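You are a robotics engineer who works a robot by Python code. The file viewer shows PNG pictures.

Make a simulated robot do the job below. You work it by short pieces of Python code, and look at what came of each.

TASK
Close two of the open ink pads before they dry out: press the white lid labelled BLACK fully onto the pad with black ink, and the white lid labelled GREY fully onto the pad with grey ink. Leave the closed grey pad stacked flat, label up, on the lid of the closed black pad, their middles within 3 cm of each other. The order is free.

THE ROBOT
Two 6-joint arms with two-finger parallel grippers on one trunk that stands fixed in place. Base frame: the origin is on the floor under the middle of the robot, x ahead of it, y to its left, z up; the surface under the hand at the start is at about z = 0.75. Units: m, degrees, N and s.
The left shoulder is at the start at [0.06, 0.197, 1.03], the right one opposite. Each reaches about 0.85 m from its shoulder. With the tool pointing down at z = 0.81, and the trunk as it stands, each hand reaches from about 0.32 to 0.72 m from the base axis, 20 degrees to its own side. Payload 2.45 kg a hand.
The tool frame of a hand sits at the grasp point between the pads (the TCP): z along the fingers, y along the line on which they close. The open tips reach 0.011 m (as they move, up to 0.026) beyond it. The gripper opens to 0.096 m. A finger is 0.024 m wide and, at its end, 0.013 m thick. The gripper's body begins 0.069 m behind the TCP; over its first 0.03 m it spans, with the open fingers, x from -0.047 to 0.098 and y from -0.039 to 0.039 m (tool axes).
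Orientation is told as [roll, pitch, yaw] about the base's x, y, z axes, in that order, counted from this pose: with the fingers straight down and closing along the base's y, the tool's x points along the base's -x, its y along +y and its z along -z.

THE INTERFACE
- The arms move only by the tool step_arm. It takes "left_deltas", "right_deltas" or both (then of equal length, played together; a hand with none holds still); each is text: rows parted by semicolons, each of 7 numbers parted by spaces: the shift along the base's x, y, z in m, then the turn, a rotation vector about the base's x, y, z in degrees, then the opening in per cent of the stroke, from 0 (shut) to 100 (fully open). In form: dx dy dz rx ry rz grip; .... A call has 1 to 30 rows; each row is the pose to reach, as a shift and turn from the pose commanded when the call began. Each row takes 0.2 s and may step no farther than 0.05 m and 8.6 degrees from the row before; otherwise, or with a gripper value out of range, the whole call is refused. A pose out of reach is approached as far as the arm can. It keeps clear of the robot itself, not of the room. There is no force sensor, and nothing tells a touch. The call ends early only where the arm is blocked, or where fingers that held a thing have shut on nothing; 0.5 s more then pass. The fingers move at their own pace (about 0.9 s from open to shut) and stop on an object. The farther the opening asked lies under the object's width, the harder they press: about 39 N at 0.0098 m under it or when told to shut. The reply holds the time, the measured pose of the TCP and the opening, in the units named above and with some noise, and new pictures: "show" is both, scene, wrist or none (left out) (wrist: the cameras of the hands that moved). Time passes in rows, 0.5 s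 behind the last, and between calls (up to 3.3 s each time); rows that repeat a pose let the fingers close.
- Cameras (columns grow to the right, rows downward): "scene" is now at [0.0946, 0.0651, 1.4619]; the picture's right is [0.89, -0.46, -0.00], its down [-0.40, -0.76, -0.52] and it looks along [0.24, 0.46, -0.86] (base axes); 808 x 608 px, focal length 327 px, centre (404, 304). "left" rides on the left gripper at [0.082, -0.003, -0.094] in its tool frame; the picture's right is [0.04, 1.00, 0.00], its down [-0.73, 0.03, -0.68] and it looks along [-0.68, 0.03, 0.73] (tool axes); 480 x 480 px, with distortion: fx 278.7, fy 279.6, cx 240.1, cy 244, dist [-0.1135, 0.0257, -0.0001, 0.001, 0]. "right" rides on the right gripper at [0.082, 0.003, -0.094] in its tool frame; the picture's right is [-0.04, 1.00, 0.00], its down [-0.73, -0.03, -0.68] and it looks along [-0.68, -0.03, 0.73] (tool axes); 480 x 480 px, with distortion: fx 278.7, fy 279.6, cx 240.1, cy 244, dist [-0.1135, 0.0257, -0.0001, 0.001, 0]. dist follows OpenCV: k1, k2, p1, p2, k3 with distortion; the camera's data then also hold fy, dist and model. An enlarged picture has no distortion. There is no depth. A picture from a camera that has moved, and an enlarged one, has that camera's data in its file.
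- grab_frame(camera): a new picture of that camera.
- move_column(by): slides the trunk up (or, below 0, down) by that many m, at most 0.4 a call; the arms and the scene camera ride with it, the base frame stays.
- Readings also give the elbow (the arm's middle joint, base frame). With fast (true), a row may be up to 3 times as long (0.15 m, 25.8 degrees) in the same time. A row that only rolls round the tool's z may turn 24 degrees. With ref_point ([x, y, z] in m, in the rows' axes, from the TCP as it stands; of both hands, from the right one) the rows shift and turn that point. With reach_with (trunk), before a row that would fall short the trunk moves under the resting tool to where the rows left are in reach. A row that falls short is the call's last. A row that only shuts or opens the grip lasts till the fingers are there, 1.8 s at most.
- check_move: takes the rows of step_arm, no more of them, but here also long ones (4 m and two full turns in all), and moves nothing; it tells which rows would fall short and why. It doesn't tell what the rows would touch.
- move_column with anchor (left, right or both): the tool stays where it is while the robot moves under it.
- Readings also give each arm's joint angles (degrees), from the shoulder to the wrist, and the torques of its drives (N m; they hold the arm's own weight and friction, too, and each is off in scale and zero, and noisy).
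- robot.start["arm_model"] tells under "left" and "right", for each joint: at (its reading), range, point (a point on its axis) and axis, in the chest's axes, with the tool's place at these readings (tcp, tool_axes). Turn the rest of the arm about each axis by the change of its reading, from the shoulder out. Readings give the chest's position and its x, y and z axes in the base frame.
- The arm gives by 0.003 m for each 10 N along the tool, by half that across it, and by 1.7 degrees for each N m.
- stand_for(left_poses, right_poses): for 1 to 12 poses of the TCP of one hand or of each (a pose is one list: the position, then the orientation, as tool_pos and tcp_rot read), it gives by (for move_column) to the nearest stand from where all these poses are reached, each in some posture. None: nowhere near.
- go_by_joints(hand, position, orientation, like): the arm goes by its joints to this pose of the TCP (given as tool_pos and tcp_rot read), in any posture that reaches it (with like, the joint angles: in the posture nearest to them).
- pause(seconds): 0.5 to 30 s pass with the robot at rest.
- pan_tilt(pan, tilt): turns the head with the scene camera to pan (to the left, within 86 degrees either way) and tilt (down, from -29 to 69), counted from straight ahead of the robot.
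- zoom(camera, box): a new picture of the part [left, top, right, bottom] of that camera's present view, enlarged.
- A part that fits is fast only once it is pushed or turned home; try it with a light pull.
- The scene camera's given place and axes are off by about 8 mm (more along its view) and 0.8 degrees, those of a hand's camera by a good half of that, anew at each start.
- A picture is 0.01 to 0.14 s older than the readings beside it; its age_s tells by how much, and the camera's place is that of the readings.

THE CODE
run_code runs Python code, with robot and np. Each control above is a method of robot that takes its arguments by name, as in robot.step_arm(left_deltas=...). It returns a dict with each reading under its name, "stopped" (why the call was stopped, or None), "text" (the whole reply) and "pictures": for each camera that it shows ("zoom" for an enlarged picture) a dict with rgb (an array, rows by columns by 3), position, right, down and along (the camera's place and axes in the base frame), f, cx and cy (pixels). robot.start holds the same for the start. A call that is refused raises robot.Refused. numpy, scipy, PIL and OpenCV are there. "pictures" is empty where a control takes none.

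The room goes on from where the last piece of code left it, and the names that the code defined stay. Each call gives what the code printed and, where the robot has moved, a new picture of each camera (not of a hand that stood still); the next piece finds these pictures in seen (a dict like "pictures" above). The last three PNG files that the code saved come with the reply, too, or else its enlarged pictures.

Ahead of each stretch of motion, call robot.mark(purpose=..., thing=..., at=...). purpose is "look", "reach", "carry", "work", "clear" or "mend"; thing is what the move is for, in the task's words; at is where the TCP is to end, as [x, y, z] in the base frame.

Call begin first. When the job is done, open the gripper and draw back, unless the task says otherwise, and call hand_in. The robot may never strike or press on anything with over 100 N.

Request:
begin()

```text
The code runs in /workdir/runs/start0.
time_s: 0.0
left_tool_pos: [0.4007, 0.4616, 1.0112]
left_tcp_rot: [0.0, 0.0, -0.1]
left_grip_width: 0.0958
left_joint angles: [27.6, 10.8, 0.0, 94.0, -19.3, 66.7, -21.2]
left_joint torques: [-1.91, -11.41, -0.27, -5.22, 0.28, 0.03, -0.01]
left_elbow: [0.1463, 0.3494, 1.3195]
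right_tool_pos: [0.4307, 0.0817, 0.9989]
right_tcp_rot: [0.0, -0.1, -0.1]
right_grip_width: 0.0958
right_joint angles: [-41.5, 41.0, 0.0, 86.3, -16.2, 67.1, 49.7]
right_joint torques: [-3.63, -13.21, -0.15, -6.13, 0.1, 0.05, -0.16]
right_elbow: [0.2436, -0.1219, 1.3006]
trunk travel left (down, up): [-0.505, 0.085]
chest position: [0.0013, 0.0005, 1.0287]
chest axes: [[1.0, 0.0, -0.0005], [0.0, 1.0, 0.0], [0.0005, 0.0, 1.0]]
head pan, tilt: [62.5, 58.9]
at 0 s; pictures: scene, right, left
```

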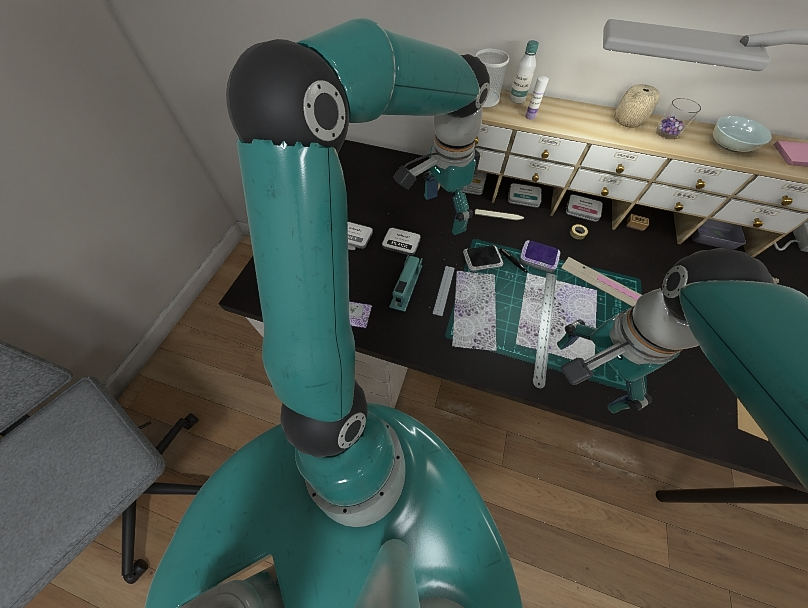

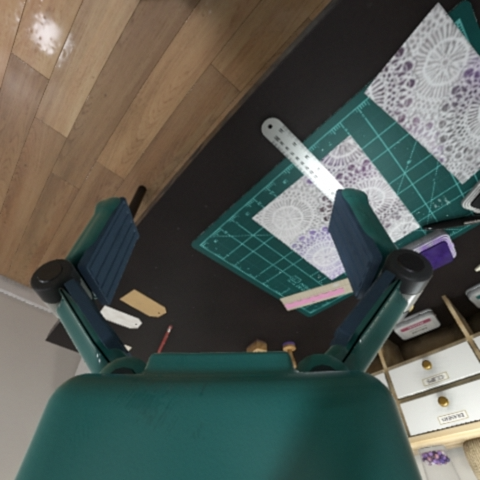

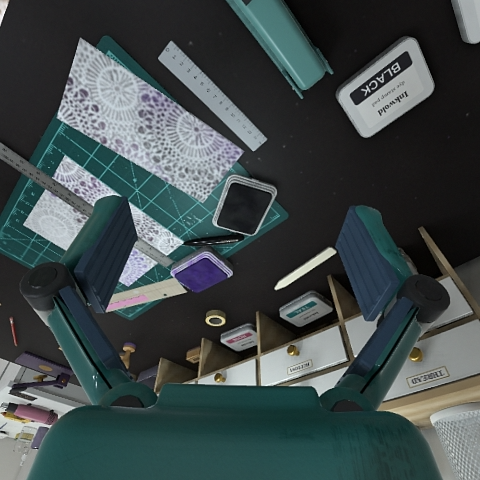

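```python
print(robot.start.keys())
print(robot.start['arm_model'])
from PIL import Image
for k,p in robot.start['pictures'].items():
    print(k,{a:b for a,b in p.items() if a!='rgb'})
z=robot.zoom(camera='scene',box=[320,170,520,320])
Image.fromarray(z['pictures']['zoom']['rgb']).save('a.png')
print({a:b for a,b in z['pictures']['zoom'].items() if a!='rgb'}, z['pictures']['zoom']['rgb'].shape)
z=robot.zoom(camera='scene',box=[450,150,650,300])
Image.fromarray(z['pictures']['zoom']['rgb']).save('b.png')
```

```text
dict_keys(['stopped', 'text', 'time_s', 'left_tool_pos', 'left_tcp_rot', 'left_grip_width', 'left_joint angles', 'left_joint torques', 'left_elbow', 'right_tool_pos', 'right_tcp_rot', 'right_grip_width', 'right_joint angles', 'right_joint torques', 'right_elbow', 'trunk travel left (down, up)', 'chest position', 'chest axes', 'head pan, tilt', 'pictures', 'arm_model'])
{'left': {'at': [27.6, 10.83, 0.0, 94.05, -19.31, 66.75, -21.22], 'range': [[-129.0, 129.0], [-84.0, 118.0], [0.0, 0.0], [2.0, 147.0], [-164.0, 164.0], [-115.0, 115.0], [-172.0, 172.0]], 'point': [[0.0595, 0.1429, -0.147], [0.0595, 0.1971, 0.0015], [0.0761, 0.2392, 0.0912], [0.1459, 0.3502, 0.2887], [0.2322, 0.3962, 0.2835], [0.3983, 0.4607, 0.207], [0.3984, 0.4607, 0.137]], 'axis': [[-0.0005, 0.3429, 0.9394], [-0.4632, 0.8325, -0.3041], [0.0, 0.0, 0.0], [-0.4632, 0.8325, -0.3041], [-0.8567, -0.3326, 0.3943], [-0.362, 0.9322, -0.0001], [-0.0006, -0.0001, 1.0]], 'slides': [False, False, False, False, False, False, False], 'tcp': [0.3985, 0.4608, -0.0146], 'tool_axes': [[-1.0, -0.0001, -0.0006], [-0.0001, 1.0, 0.0001], [0.0006, 0.0001, -1.0]]}, 'right': {'at': [-41.48, 40.98, 0.0, 86.32, -16.19, 67.14, 49.69], 'range': [[-129.0, 129.0], [-84.0, 118.0], [0.0, 0.0], [2.0, 147.0], [-164.0, 164.0],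 [-115.0, 115.0], [-172.0, 172.0]], 'point': [[0.0595, -0.143, -0.147], [0.0595, -0.1972, 0.0015], [0.1088, -0.1823, 0.0877], [0.2439, -0.1227, 0.2731], [0.3144, -0.0549, 0.2691], [0.43, 0.0814, 0.1938], [0.4301, 0.0814, 0.1238]], 'axis': [[0.0005, 0.3429, -0.9394], [-0.6625, 0.7038, 0.2566], [0.0, 0.0, 0.0], [-0.6625, 0.7038, 0.2566], [0.5962, 0.7027, -0.3882], [-0.7626, 0.6468, -0.0003], [0.0005, 0.0, -1.0]], 'slides': [False, False, False, False, False, False, False], 'tcp': [0.4301, 0.0814, -0.0278], 'tool_axes': [[-1.0, -0.0001, -0.0005], [-0.0001, 1.0, 0.0], [0.0005, 0.0, -1.0]]}}
scene {'position': array([0.0946, 0.0651, 1.4619]), 'right': array([ 8.869e-01, -4.620e-01, -4.000e-04]), 'down': array([-0.3958, -0.7592, -0.5167]), 'along': array([ 0.2384,  0.4584, -0.8562]), 'f': 327.2, 'cx': 404.0, 'cy': 304.0, 'age_s': 0.038}
right {'position': array([0.3486, 0.0855, 1.0906]), 'right': array([3.930e-02, 9.992e-01, 5.000e-04]), 'down': array([ 0.7346, -0.0292,  0.678 ]), 'along': array([ 0.6774, -0.0262, -0.7351]), 'f': 278.7, 'cx': 240.1, 'cy': 244.0, 'fy': 279.6, 'dist': array([-1.135e-01,  2.570e-02, -1.000e-04,  1.000e-03,  0.000e+00]), 'model': 'radial', 'age_s': 0.02}
left {'position': array([0.3178, 0.4577, 1.1056]), 'right': array([-3.990e-02,  9.992e-01, -3.000e-04]), 'down': array([0.7334, 0.0295, 0.6792]), 'along': array([ 0.6787,  0.0269, -0.734 ]), 'f': 278.7, 'cx': 240.1, 'cy': 244.0, 'fy': 279.6, 'dist': array([-1.135e-01,  2.570e-02, -1.000e-04,  1.000e-03,  0.000e+00]), 'model': 'radial', 'age_s': 0.015}
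{'position': array([0.0946, 0.0651, 1.4619]), 'right': array([ 8.869e-01, -4.620e-01, -4.000e-04]), 'down': array([-0.3958, -0.7592, -0.5167]), 'along': array([ 0.2384,  0.4584, -0.8562]), 'f': 1322.0, 'cx': 339.4, 'cy': 542.4, 'age_s': 0.038} (608, 808, 3)
at 0 s; pictures: a.png, b.png
```

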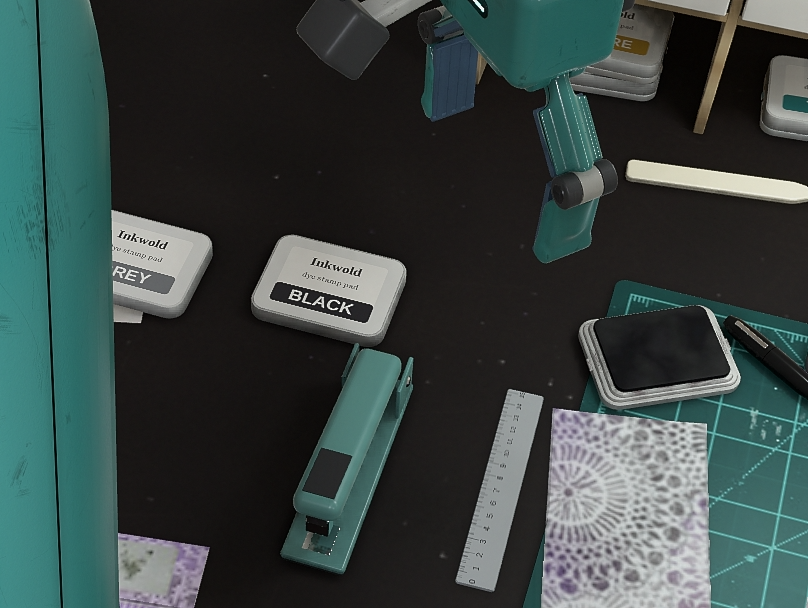

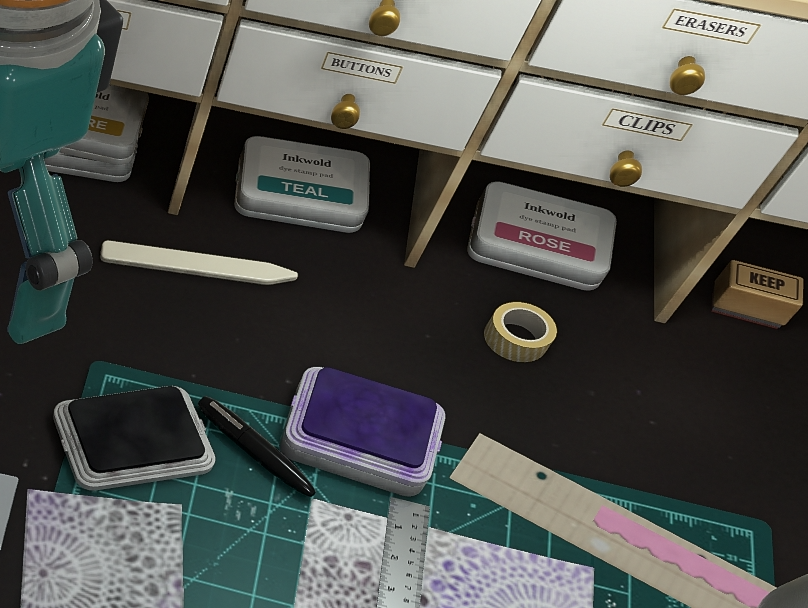

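```python
def Z(cam,box,name):
    z=robot.zoom(camera=cam,box=box)['pictures']['zoom']
    Image.fromarray(z['rgb']).save(name)
    return z
z1=Z('scene',[608,200,808,350],'a.png')
z2=Z('left',[0,280,200,480],'b.png')
z3=Z('scene',[200,200,400,350],'c.png')
```

```text
at 0 s; pictures: a.png, b.png, c.png
```

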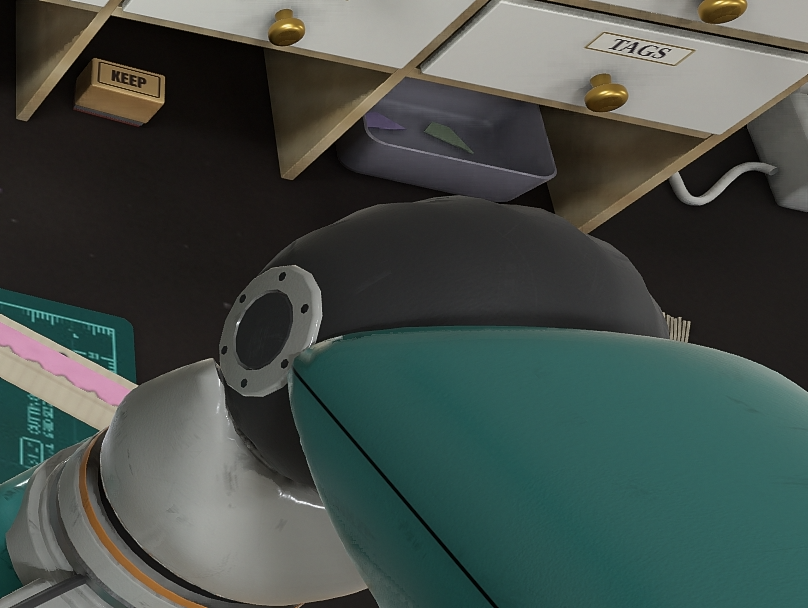

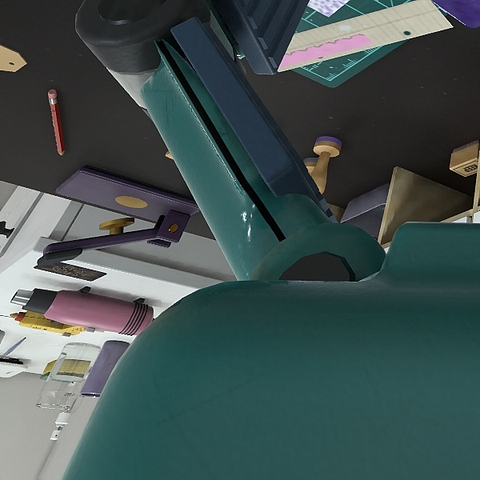

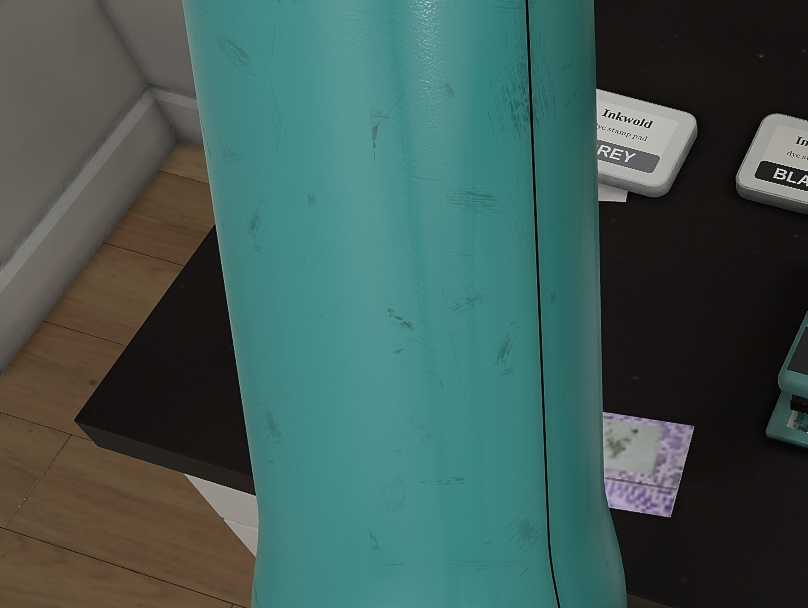

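```python
import cv2
from scipy.spatial.transform import Rotation as Rot
np.set_printoptions(precision=4,suppress=True,linewidth=150)
def ray(p,u,v):
    if 'dist' in p and p['dist'] is not None:
        K=np.array([[p['f'],0,p['cx']],[0,p.get('fy',p['f']),p['cy']],[0,0,1]])
        x,y=cv2.undistortPoints(np.array([[[u,v]]],float),K,np.array(p['dist'],float))[0,0]
    else:
        x=(u-p['cx'])/p['f'];y=(v-p['cy'])/p.get('fy',p['f'])
    d=np.array(p['along'])+x*np.array(p['right'])+y*np.array(p['down'])
    return np.array(p['position']),d/np.linalg.norm(d)
def onz(p,u,v,z):
    o,d=ray(p,u,v); return o+d*(z-o[2])/d[2]
def proj(p,P):
    P=np.atleast_2d(P)-np.array(p['position'])
    x=P@np.array(p['right']);y=P@np.array(p['down']);zz=P@np.array(p['along'])
    x=x/zz;y=y/zz
    if 'dist' in p and p['dist'] is not None:
        k1,k2,p1,p2,k3=p['dist'];r2=x*x+y*y;s=1+k1*r2+k2*r2**2+k3*r2**3
        x,y=x*s+2*p1*x*y+p2*(r2+2*x*x),y*s+p1*(r2+2*y*y)+2*p2*x*y
    return np.stack([p['f']*x+p['cx'],p.get('fy',p['f'])*y+p['cy']],-1)
def tri(obs):
    A=np.zeros((3,3));b=np.zeros(3);rs=[]
    for p,u,v in obs:
        o,d=ray(p,u,v);M=np.eye(3)-np.outer(d,d);A+=M;b+=M@o;rs.append((o,M))
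    X=np.linalg.solve(A,b)
    return X,[np.linalg.norm(M@(X-o)) for o,M in rs]
S0=robot.start['pictures']['scene'];L0=robot.start['pictures']['left'];R0=robot.start['pictures']['right']
for n,(u,v) in dict(blacklid=(401,240),greylid=(355,234),blackpad=(483,257),purple=(541,252),stapler=(407,283),tablecorner=(219,304),tablefront=(808,485),card=(360,315),hid1=(245,250),hid2=(300,230),hid3=(300,290),hid4=(345,170)).items():
    print(n,onz(S0,u,v,0.76))
print(tri([(S0,401,240),(L0,387,88)]))
print(tri([(S0,483,256),(L0,244,207)]))
zl1=Z('left',[320,20,450,150],'a.png')
zl2=Z('left',[185,150,305,270],'b.png')
zs1=Z('scene',[370,215,440,268],'c.png')
```

```text
blacklid [0.3806 0.6332 0.76  ]
greylid [0.2737 0.7147 0.76  ]
blackpad [0.5518 0.4743 0.76  ]
purple [0.7044 0.4147 0.76  ]
stapler [0.3265 0.494  0.76  ]
tablecorner [-0.1211  0.6552  0.76  ]
tablefront [ 0.7793 -0.2617  0.76  ]
card [0.1796 0.4629 0.76  ]
hid1 [-0.0213  0.8011  0.76  ]
hid2 [0.1383 0.8028 0.76  ]
hid3 [0.0722 0.6018 0.76  ]
hid4 [0.3566 0.9936 0.76  ]
(array([0.3831, 0.6334, 0.7579]), [np.float64(0.002173319934015995), np.float64(0.002173319934016009)])
(array([0.5507, 0.4725, 0.7701]), [np.float64(0.002956344102937181), np.float64(0.0029563441029371146)])
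at 0 s; pictures: a.png, b.png, c.png
```

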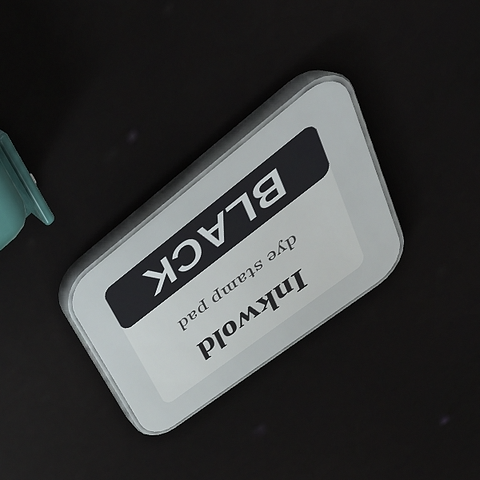

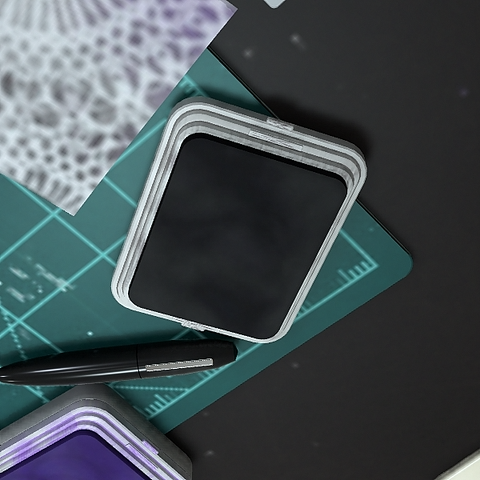

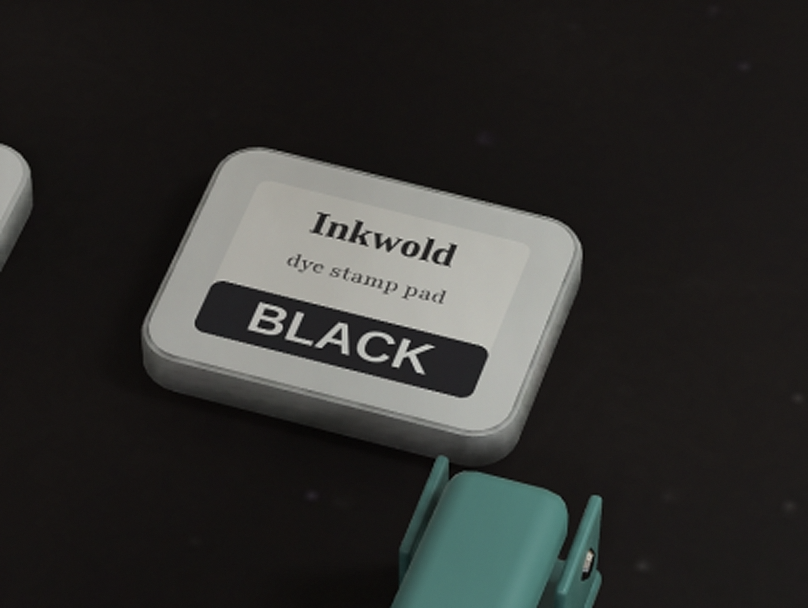

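```python
for i in range(3):
    g=robot.grab_frame(camera='left')
    p=g['pictures']['left']
    print(g.keys() if i==0 else '',p['position'],p['right'],p['along'])
print(g['text'])
V={}
V['L0_lid']=zl1;V['L0_pad']=zl2;V['S0_lid']=zs1
V['S0_pad']=Z('scene',[420,210,555,311],'a.png')
V['L0_pad2']=Z('left',[204,166,284,246],'b.png')
V['S0_closed']=Z('scene',[490,160,625,261],'c.png')
print(V['S0_pad']['rgb'][270:290,360:400].mean((0,1)))
```

```text
dict_keys(['stopped', 'text', 'taken', 'pictures']) [0.3178 0.4577 1.1056] [-0.0399  0.9992 -0.0003] [ 0.6787  0.0269 -0.734 ]
 [0.3178 0.4577 1.1056] [-0.0399  0.9992 -0.0003] [ 0.6787  0.0269 -0.734 ]
 [0.3178 0.4577 1.1056] [-0.0399  0.9992 -0.0003] [ 0.6787  0.0269 -0.734 ]
taken
[28.9537 29.3875 30.7525]
at 0 s; pictures: a.png, b.png, c.png
```

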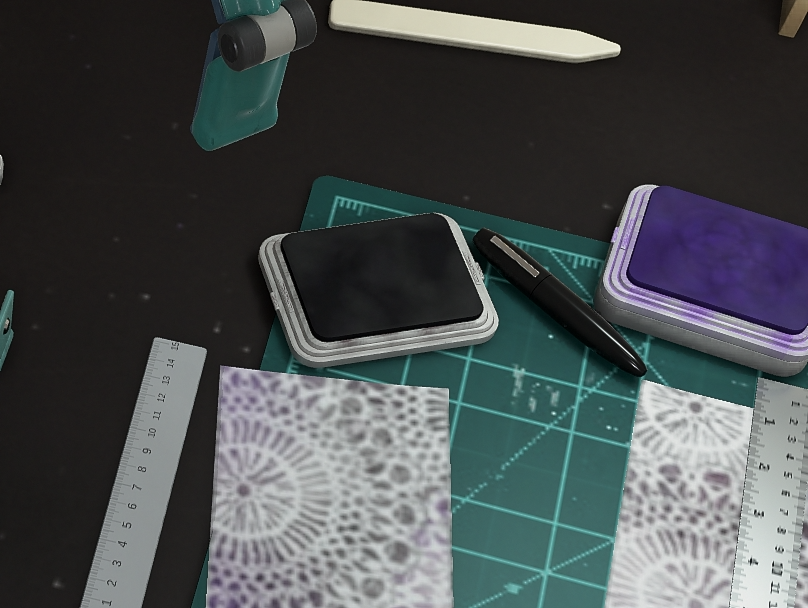

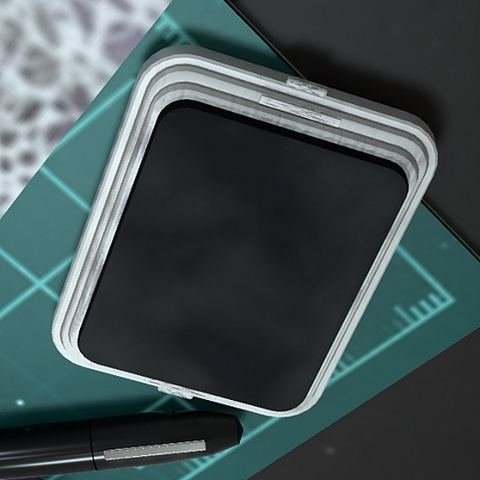

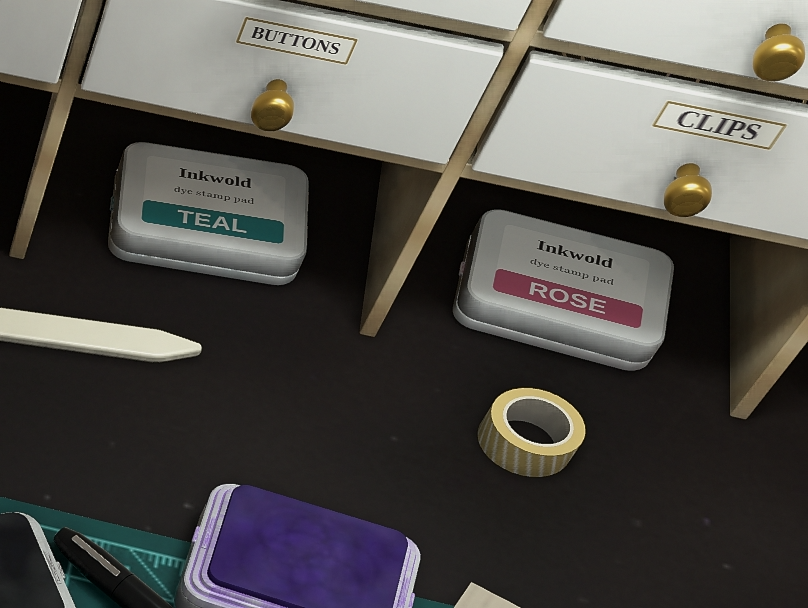

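```python
from PIL import ImageDraw
def rect(p,c,z,yaw=0,half=0.07,res=0.0002,grid=0.01):
    n=int(2*half/res)
    a=(np.arange(n)+.5)*res-half
    A,B=np.meshgrid(a,-a)
    t=np.radians(yaw);ex=np.array([np.cos(t),np.sin(t)]);ey=np.array([-np.sin(t),np.cos(t)])
    P=np.stack([c[0]+A*ex[0]+B*ey[0],c[1]+A*ex[1]+B*ey[1],np.full_like(A,z)],-1).reshape(-1,3)
    uv=proj(p,P).reshape(n,n,2).astype(np.float32)
    im=cv2.remap(p['rgb'],uv[...,0]-.5,uv[...,1]-.5,cv2.INTER_CUBIC)
    if grid:
        for g in np.arange(-half,half,grid):
            for h in np.arange(-half,half,grid):
                i=int(round((g+half)/res));j=int(round((h+half)/res))
                cv2.circle(im,(i,j),1 if (abs(g)>1e-6 and abs(h)>1e-6) else 2,(255,0,0),-1)
    return im
def save(n,*ims): Image.fromarray(np.concatenate(ims,1)).save(n)
cl=onz(zl1,232,254,0.765);cs=onz(zs1,362,290,0.765);print(cl,cs)
save('a.png',rect(zl1,cl,0.765,-45),rect(zs1,cs,0.765,-45))
cp=onz(zl2,240,232,0.768);cps=onz(V['S0_pad'],380,274,0.768);print(cp,cps)
save('b.png',rect(zl2,cp,0.768,-15),rect(V['S0_pad'],cps,0.768,-15))
save('c.png',rect(S0,(0.35,0.55),0.75,0,half=0.5,res=0.001,grid=0.1))
```

```text
[0.3808 0.6268 0.765 ] [0.3789 0.6277 0.765 ]
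[0.5562 0.4745 0.768 ] [0.5507 0.4734 0.768 ]
at 0 s; pictures: a.png, b.png, c.png
```

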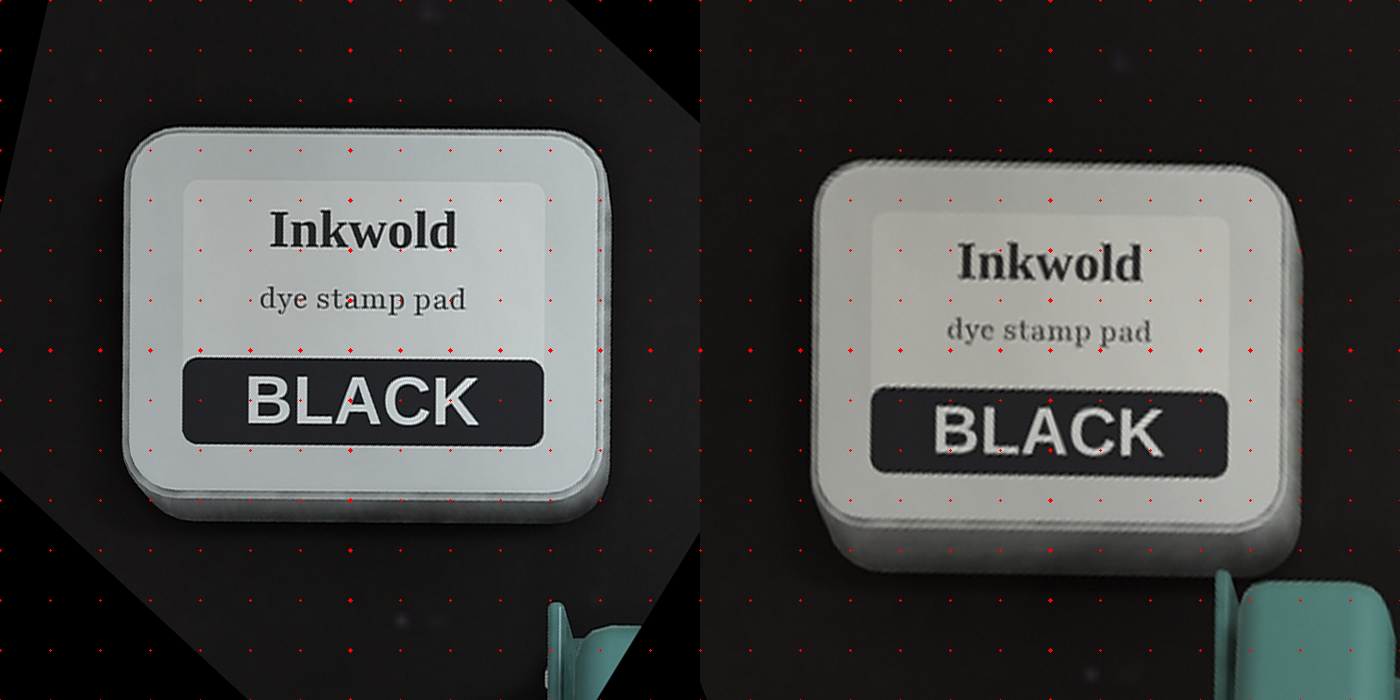

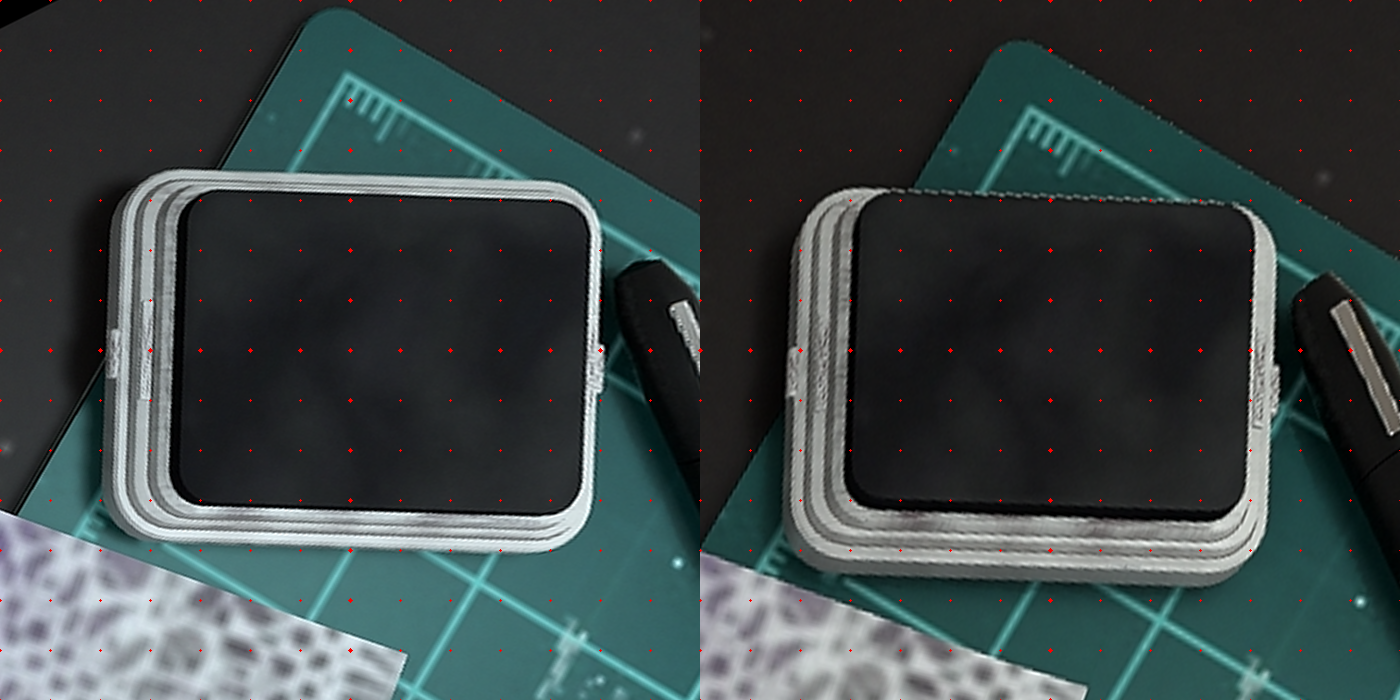

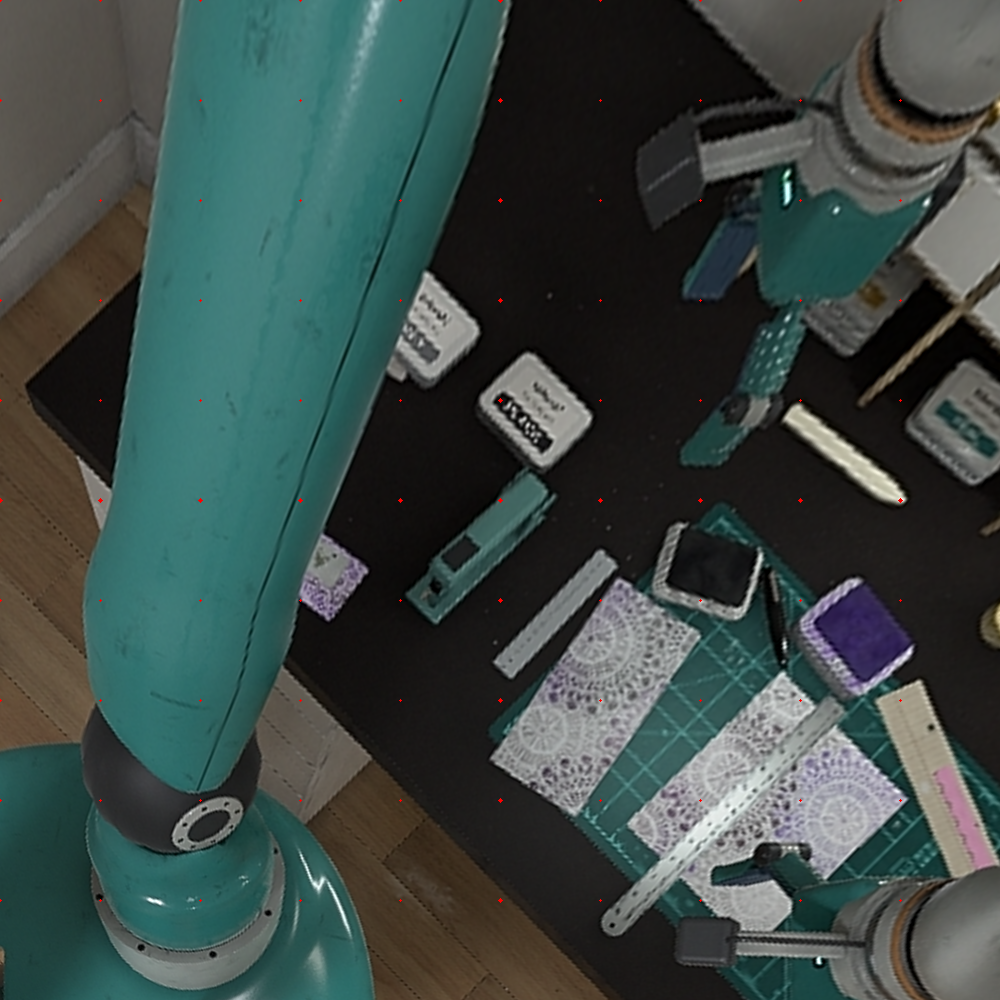

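```python
cmd={'p':np.array([0.4002,0.4610,1.0114]),'R':Rot.identity(),'g':100.0}
def Ry(yaw,roll=0,pitch=0): return Rot.from_euler('xyz',[roll,pitch,yaw],degrees=True)
def rowstr(poses):
    out=[]
    for p,R,g in poses:
        d=np.array(p)-cmd['p'];rv=(R*cmd['R'].inv()).as_rotvec(degrees=True)
        out.append(' '.join(f'{x:.5f}' for x in [*d,*rv,g]))
    return '; '.join(out)
r=robot.check_move(left_deltas=rowstr([((0.388,0.631,0.87),Ry(-45.5),100),((0.388,0.631,0.772),Ry(-45.5),100),((0.388,0.631,0.87),Ry(-45.5),100),((0.56,0.473,0.85),Ry(-17),100),((0.56,0.473,0.76),Ry(-17),100),((0.56,0.473,0.87),Ry(-17),100),((0.27,0.715,0.87),Ry(-47),100),((0.27,0.715,0.77),Ry(-47),100)]))
print(r['text'])
```

```text
every row is in reach
at 0 s; pictures: scene
```

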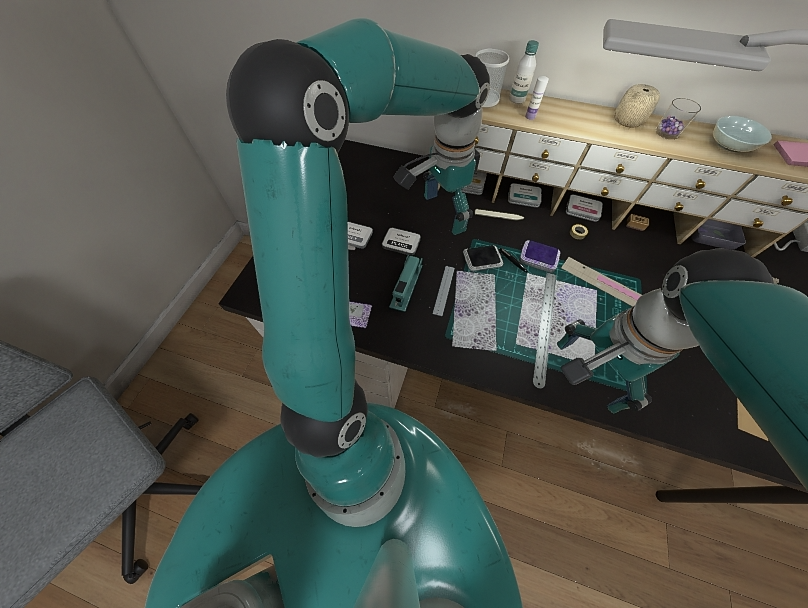

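```python
import time,pickle
def mosaic(cam,s=3,step=140,W=480,H=480,pad=0):
    tiles=[]
    w=W/s;h=H/s
    xs=np.linspace(0,W-w,int(np.ceil((W-w)/(w*0.85)))+1);ys=np.linspace(0,H-h,int(np.ceil((H-h)/(h*0.85)))+1)
    for y in ys:
        for x in xs:
            tiles.append(robot.zoom(camera=cam,box=[int(x),int(y),int(x+w),int(y+h)])['pictures']['zoom'])
    return tiles
t=time.time()
T0=mosaic('left')
print(time.time()-t)
for p in T0: print(p['f'],p.get('fy'),p['cx'],p['cy'],p['rgb'].shape,p['position'])
```

```text
6.339301824569702
691.4 None 682.8 690.9 (480, 480, 3) [0.3178 0.4577 1.1056]
719.1 None 396.9 698.3 (480, 480, 3) [0.3178 0.4577 1.1056]
722.3 None 87.9 699.3 (480, 480, 3) [0.3178 0.4577 1.1056]
698.8 None -203.6 693.7 (480, 480, 3) [0.3178 0.4577 1.1056]
716.2 None 688.1 406.1 (480, 480, 3) [0.3178 0.4577 1.1056]
794.2 None 404.1 414.9 (480, 480, 3) [0.3178 0.4577 1.1056]
796.8 None 80.0 414.9 (480, 480, 3) [0.3178 0.4577 1.1056]
724.2 None -209.6 406.9 (480, 480, 3) [0.3178 0.4577 1.1056]
718.4 None 688.7 99.0 (480, 480, 3) [0.3178 0.4577 1.1056]
796.8 None 404.1 91.7 (480, 480, 3) [0.3178 0.4577 1.1056]
799.4 None 80.0 91.7 (480, 480, 3) [0.3178 0.4577 1.1056]
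726.3 None -210.3 98.2 (480, 480, 3) [0.3178 0.4577 1.1056]
691.8 None 682.6 -189.6 (480, 480, 3) [0.3178 0.4577 1.1056]
724.9 None 397.7 -199.0 (480, 480, 3) [0.3178 0.4577 1.1056]
728.6 None 87.1 -199.9 (480, 480, 3) [0.3178 0.4577 1.1056]
700.2 None -204.1 -193.1 (480, 480, 3) [0.3178 0.4577 1.1056]
at 0 s; pictures: 031_zoom.png, 032_zoom.png, 033_zoom.png
```

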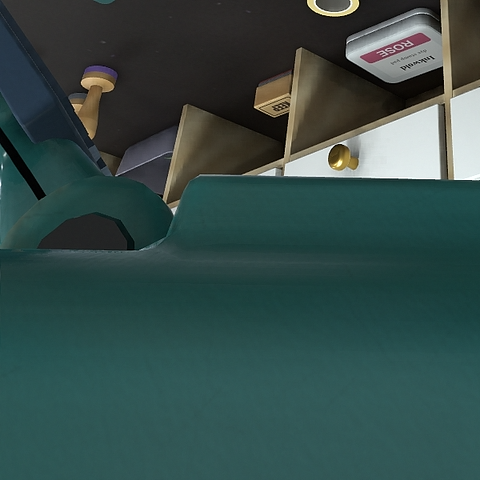

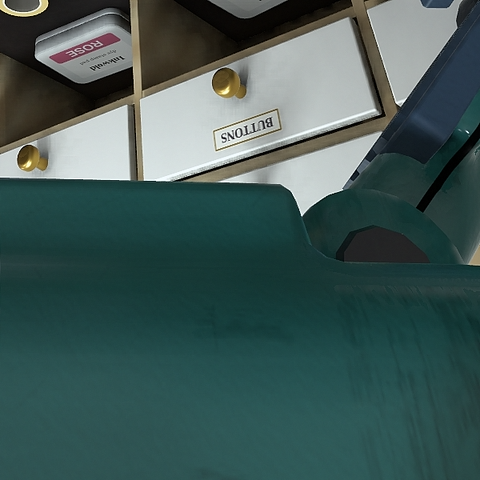

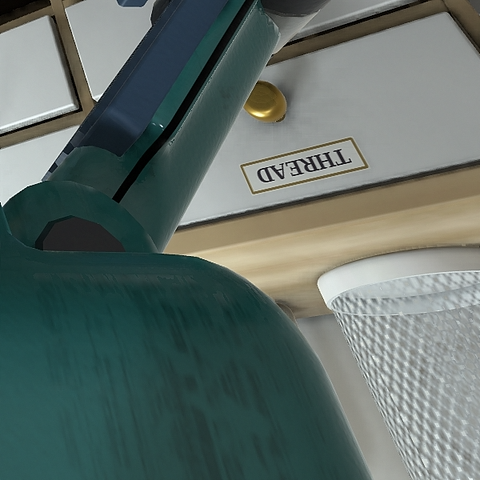

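```python
def stitch(tiles,f=800,W=1560,H=1300,cx=780,cy=790):
    acc=np.zeros((H,W,3),np.float32);wt=np.zeros((H,W),np.float32)
    U,Vv=np.meshgrid((np.arange(W)+.5-cx)/f,(np.arange(H)+.5-cy)/f)
    for p in tiles:
        h,w=p['rgb'].shape[:2]
        u=(U*p['f']+p['cx']-.5).astype(np.float32);v=(Vv*p['f']+p['cy']-.5).astype(np.float32)
        m=np.clip(np.minimum(np.minimum(u,w-1-u),np.minimum(v,h-1-v)),0,60)
        acc+=cv2.remap(p['rgb'],u,v,cv2.INTER_CUBIC).astype(np.float32)*m[...,None];wt+=m
    q={k:tiles[0][k] for k in('position','right','down','along')}
    q.update(f=f,cx=cx,cy=cy,rgb=(acc/np.maximum(wt,1e-6)[...,None]).astype(np.uint8))
    return q
M={};M[0]=stitch(T0);M[0]['cmd']=dict(cmd)
from scipy.interpolate import PchipInterpolator
from scipy.spatial.transform import Slerp
LOG=[]
def send(poses,show='none'):
    r=robot.step_arm(left_deltas=rowstr(poses),show=show)
    p,R,g=poses[-1]
    if r['stopped']: print('STOPPED',r['text'])
    cmd.update(p=np.array(p,float),R=R,g=g)
    LOG.append((dict(cmd),{k:v for k,v in r.items() if k!='pictures'}))
    print('cmd',cmd['p'],cmd['R'].as_euler('xyz',degrees=True),g,'| read',r['left_tool_pos'],r['left_tcp_rot'],r['left_grip_width'],'tq',r['left_joint torques'],'chest',r['chest position'],'t',r['time_s'])
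    return r
def ease(t): return t*t*(3-2*t)
def line(p,R,g,n):
    sl=Slerp([0,1],Rot.concatenate([cmd['R'],R]));out=[]
    for i in range(1,n+1):
        s=ease(i/n);out.append((cmd['p']+(np.array(p)-cmd['p'])*s,sl(s),cmd['g']+(g-cmd['g'])*s))
    return out
def bez(ctrl,R,g,n,r0=0.0,r1=1.0,g0=0,g1=1):
    P=np.array([cmd['p'],*ctrl],float);sl=Slerp([0,1],Rot.concatenate([cmd['R'],R]));out=[]
    for i in range(1,n+1):
        t=i/n;s=ease(t);Q=P.copy()
        while len(Q)>1: Q=Q[:-1]*(1-s)+Q[1:]*s
        out.append((Q[0],sl(ease(np.clip((t-r0)/(r1-r0),0,1))),cmd['g']+(g-cmd['g'])*np.clip((t-g0)/(g1-g0),0,1)))
    return out
robot.mark(purpose='reach',thing='white lid labelled BLACK',at=[0.388,0.631,0.772])
r=send(bez([(0.390,0.625,0.97),(0.388,0.631,0.85)],Ry(-45.5),100,10,r1=0.9))
print(r['text'])
M[1]=stitch(mosaic('left'));M[1]['cmd']=dict(cmd)
print({k:v for k,v in M[1].items() if k!='rgb'})
save('a.png',M[1]['rgb'])
```

```text
cmd [0.388 0.631 0.85 ] [  0.    0.  -45.5] 100.0 | read [0.389, 0.6325, 0.8502] [0.1, -0.1, -45.6] 0.0958 tq [-2.82, -17.75, -0.36, -4.99, 0.29, 0.05, 0.0] chest [0.0012, 0.0005, 1.0287] t 3.1
time_s: 3.1
left_tool_pos: [0.389, 0.6325, 0.8502]
left_tcp_rot: [0.1, -0.1, -45.6]
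left_grip_width: 0.0958
left_joint angles: [50.2, 36.9, 0.0, 71.4, -15.1, 56.8, -89.1]
left_joint torques: [-2.82, -17.75, -0.36, -4.99, 0.29, 0.05, 0.0]
left_elbow: [0.2096, 0.4463, 1.2007]
right_tool_pos: [0.4312, 0.0817, 0.9987]
right_tcp_rot: [0.0, 0.0, -0.1]
right_grip_width: 0.0958
right_joint angles: [-41.4, 41.1, 0.0, 86.2, -16.2, 67.2, 49.6]
right_joint torques: [-2.91, -13.4, 0.53, -6.18, 0.11, 0.0, -0.14]
right_elbow: [0.2465, -0.1221, 1.3013]
left joints allow a turn about the tool's z of: [80.0, -260.0]
trunk travel left (down, up): [-0.505, 0.085]
chest position: [0.0012, 0.0005, 1.0287]
chest axes: [[1.0, 0.0, -0.0005], [0.0, 1.0, 0.0], [0.0005, 0.0, 1.0]]
head pan, tilt: [62.5, 58.9]
{'position': array([0.3275, 0.689 , 0.9448]), 'right': array([0.6841, 0.7294, 0.0023]), 'down': array([ 0.5331, -0.5021,  0.681 ]), 'along': array([ 0.4979, -0.4647, -0.7323]), 'f': 800, 'cx': 780, 'cy': 790, 'cmd': {'p': array([0.388, 0.631, 0.85 ]), 'R': Rotation.from_matrix(array([[ 0.7009,  0.7133,  0.    ],
                            [-0.7133,  0.7009, -0.    ],
                            [-0.    ,  0.    ,  1.    ]])), 'g': np.float64(100.0)}}
at 3 s; pictures: scene, left, a.png
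```

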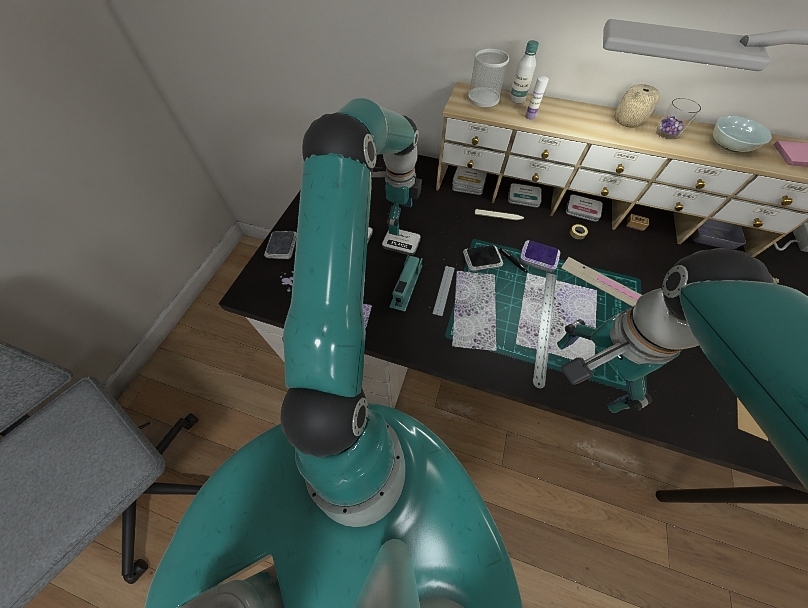

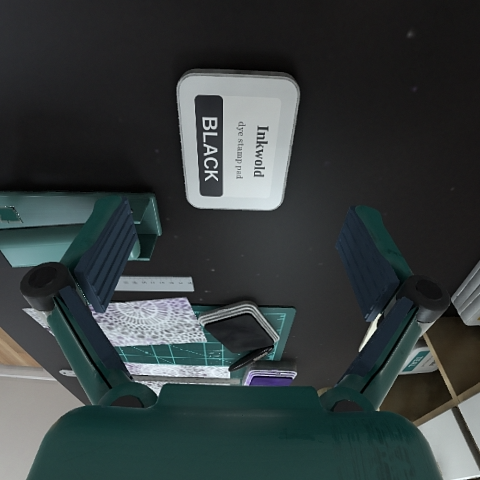

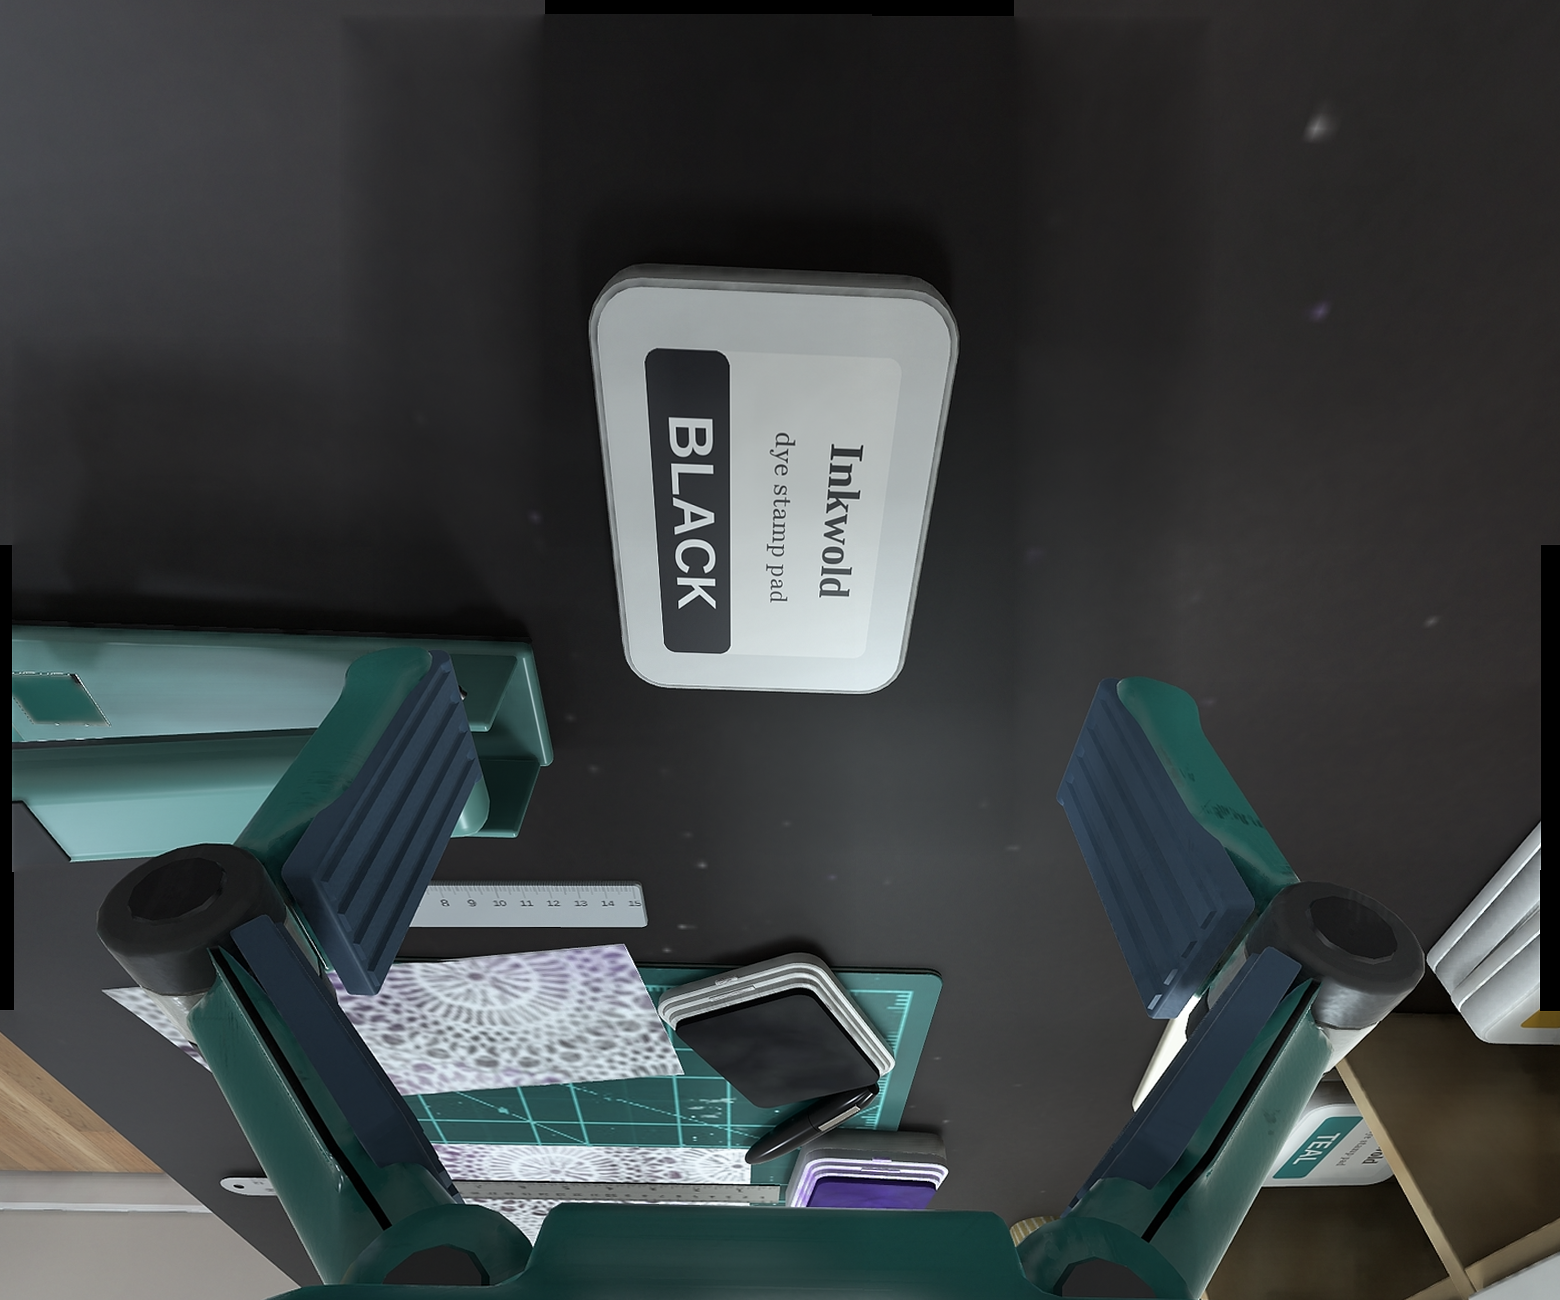

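```python
V['S1_grey']=Z('scene',[215,195,350,296],'c.png')
print(onz(seen['scene'],281,243,0.765))
save('a.png',rect(M[0],(0.45,0.55),0.75,-45.5,half=0.2,res=0.0005,grid=0.05),rect(M[1],(0.45,0.55),0.75,-45.5,half=0.2,res=0.0005,grid=0.05))
save('b.png',rect(V['L0_lid'],(0.388,0.631),0.763,-45.5),rect(M[1],(0.388,0.631),0.763,-45.5))
```

```text
[0.0751 0.7747 0.765 ]
at 3 s; pictures: c.png, a.png, b.png
```

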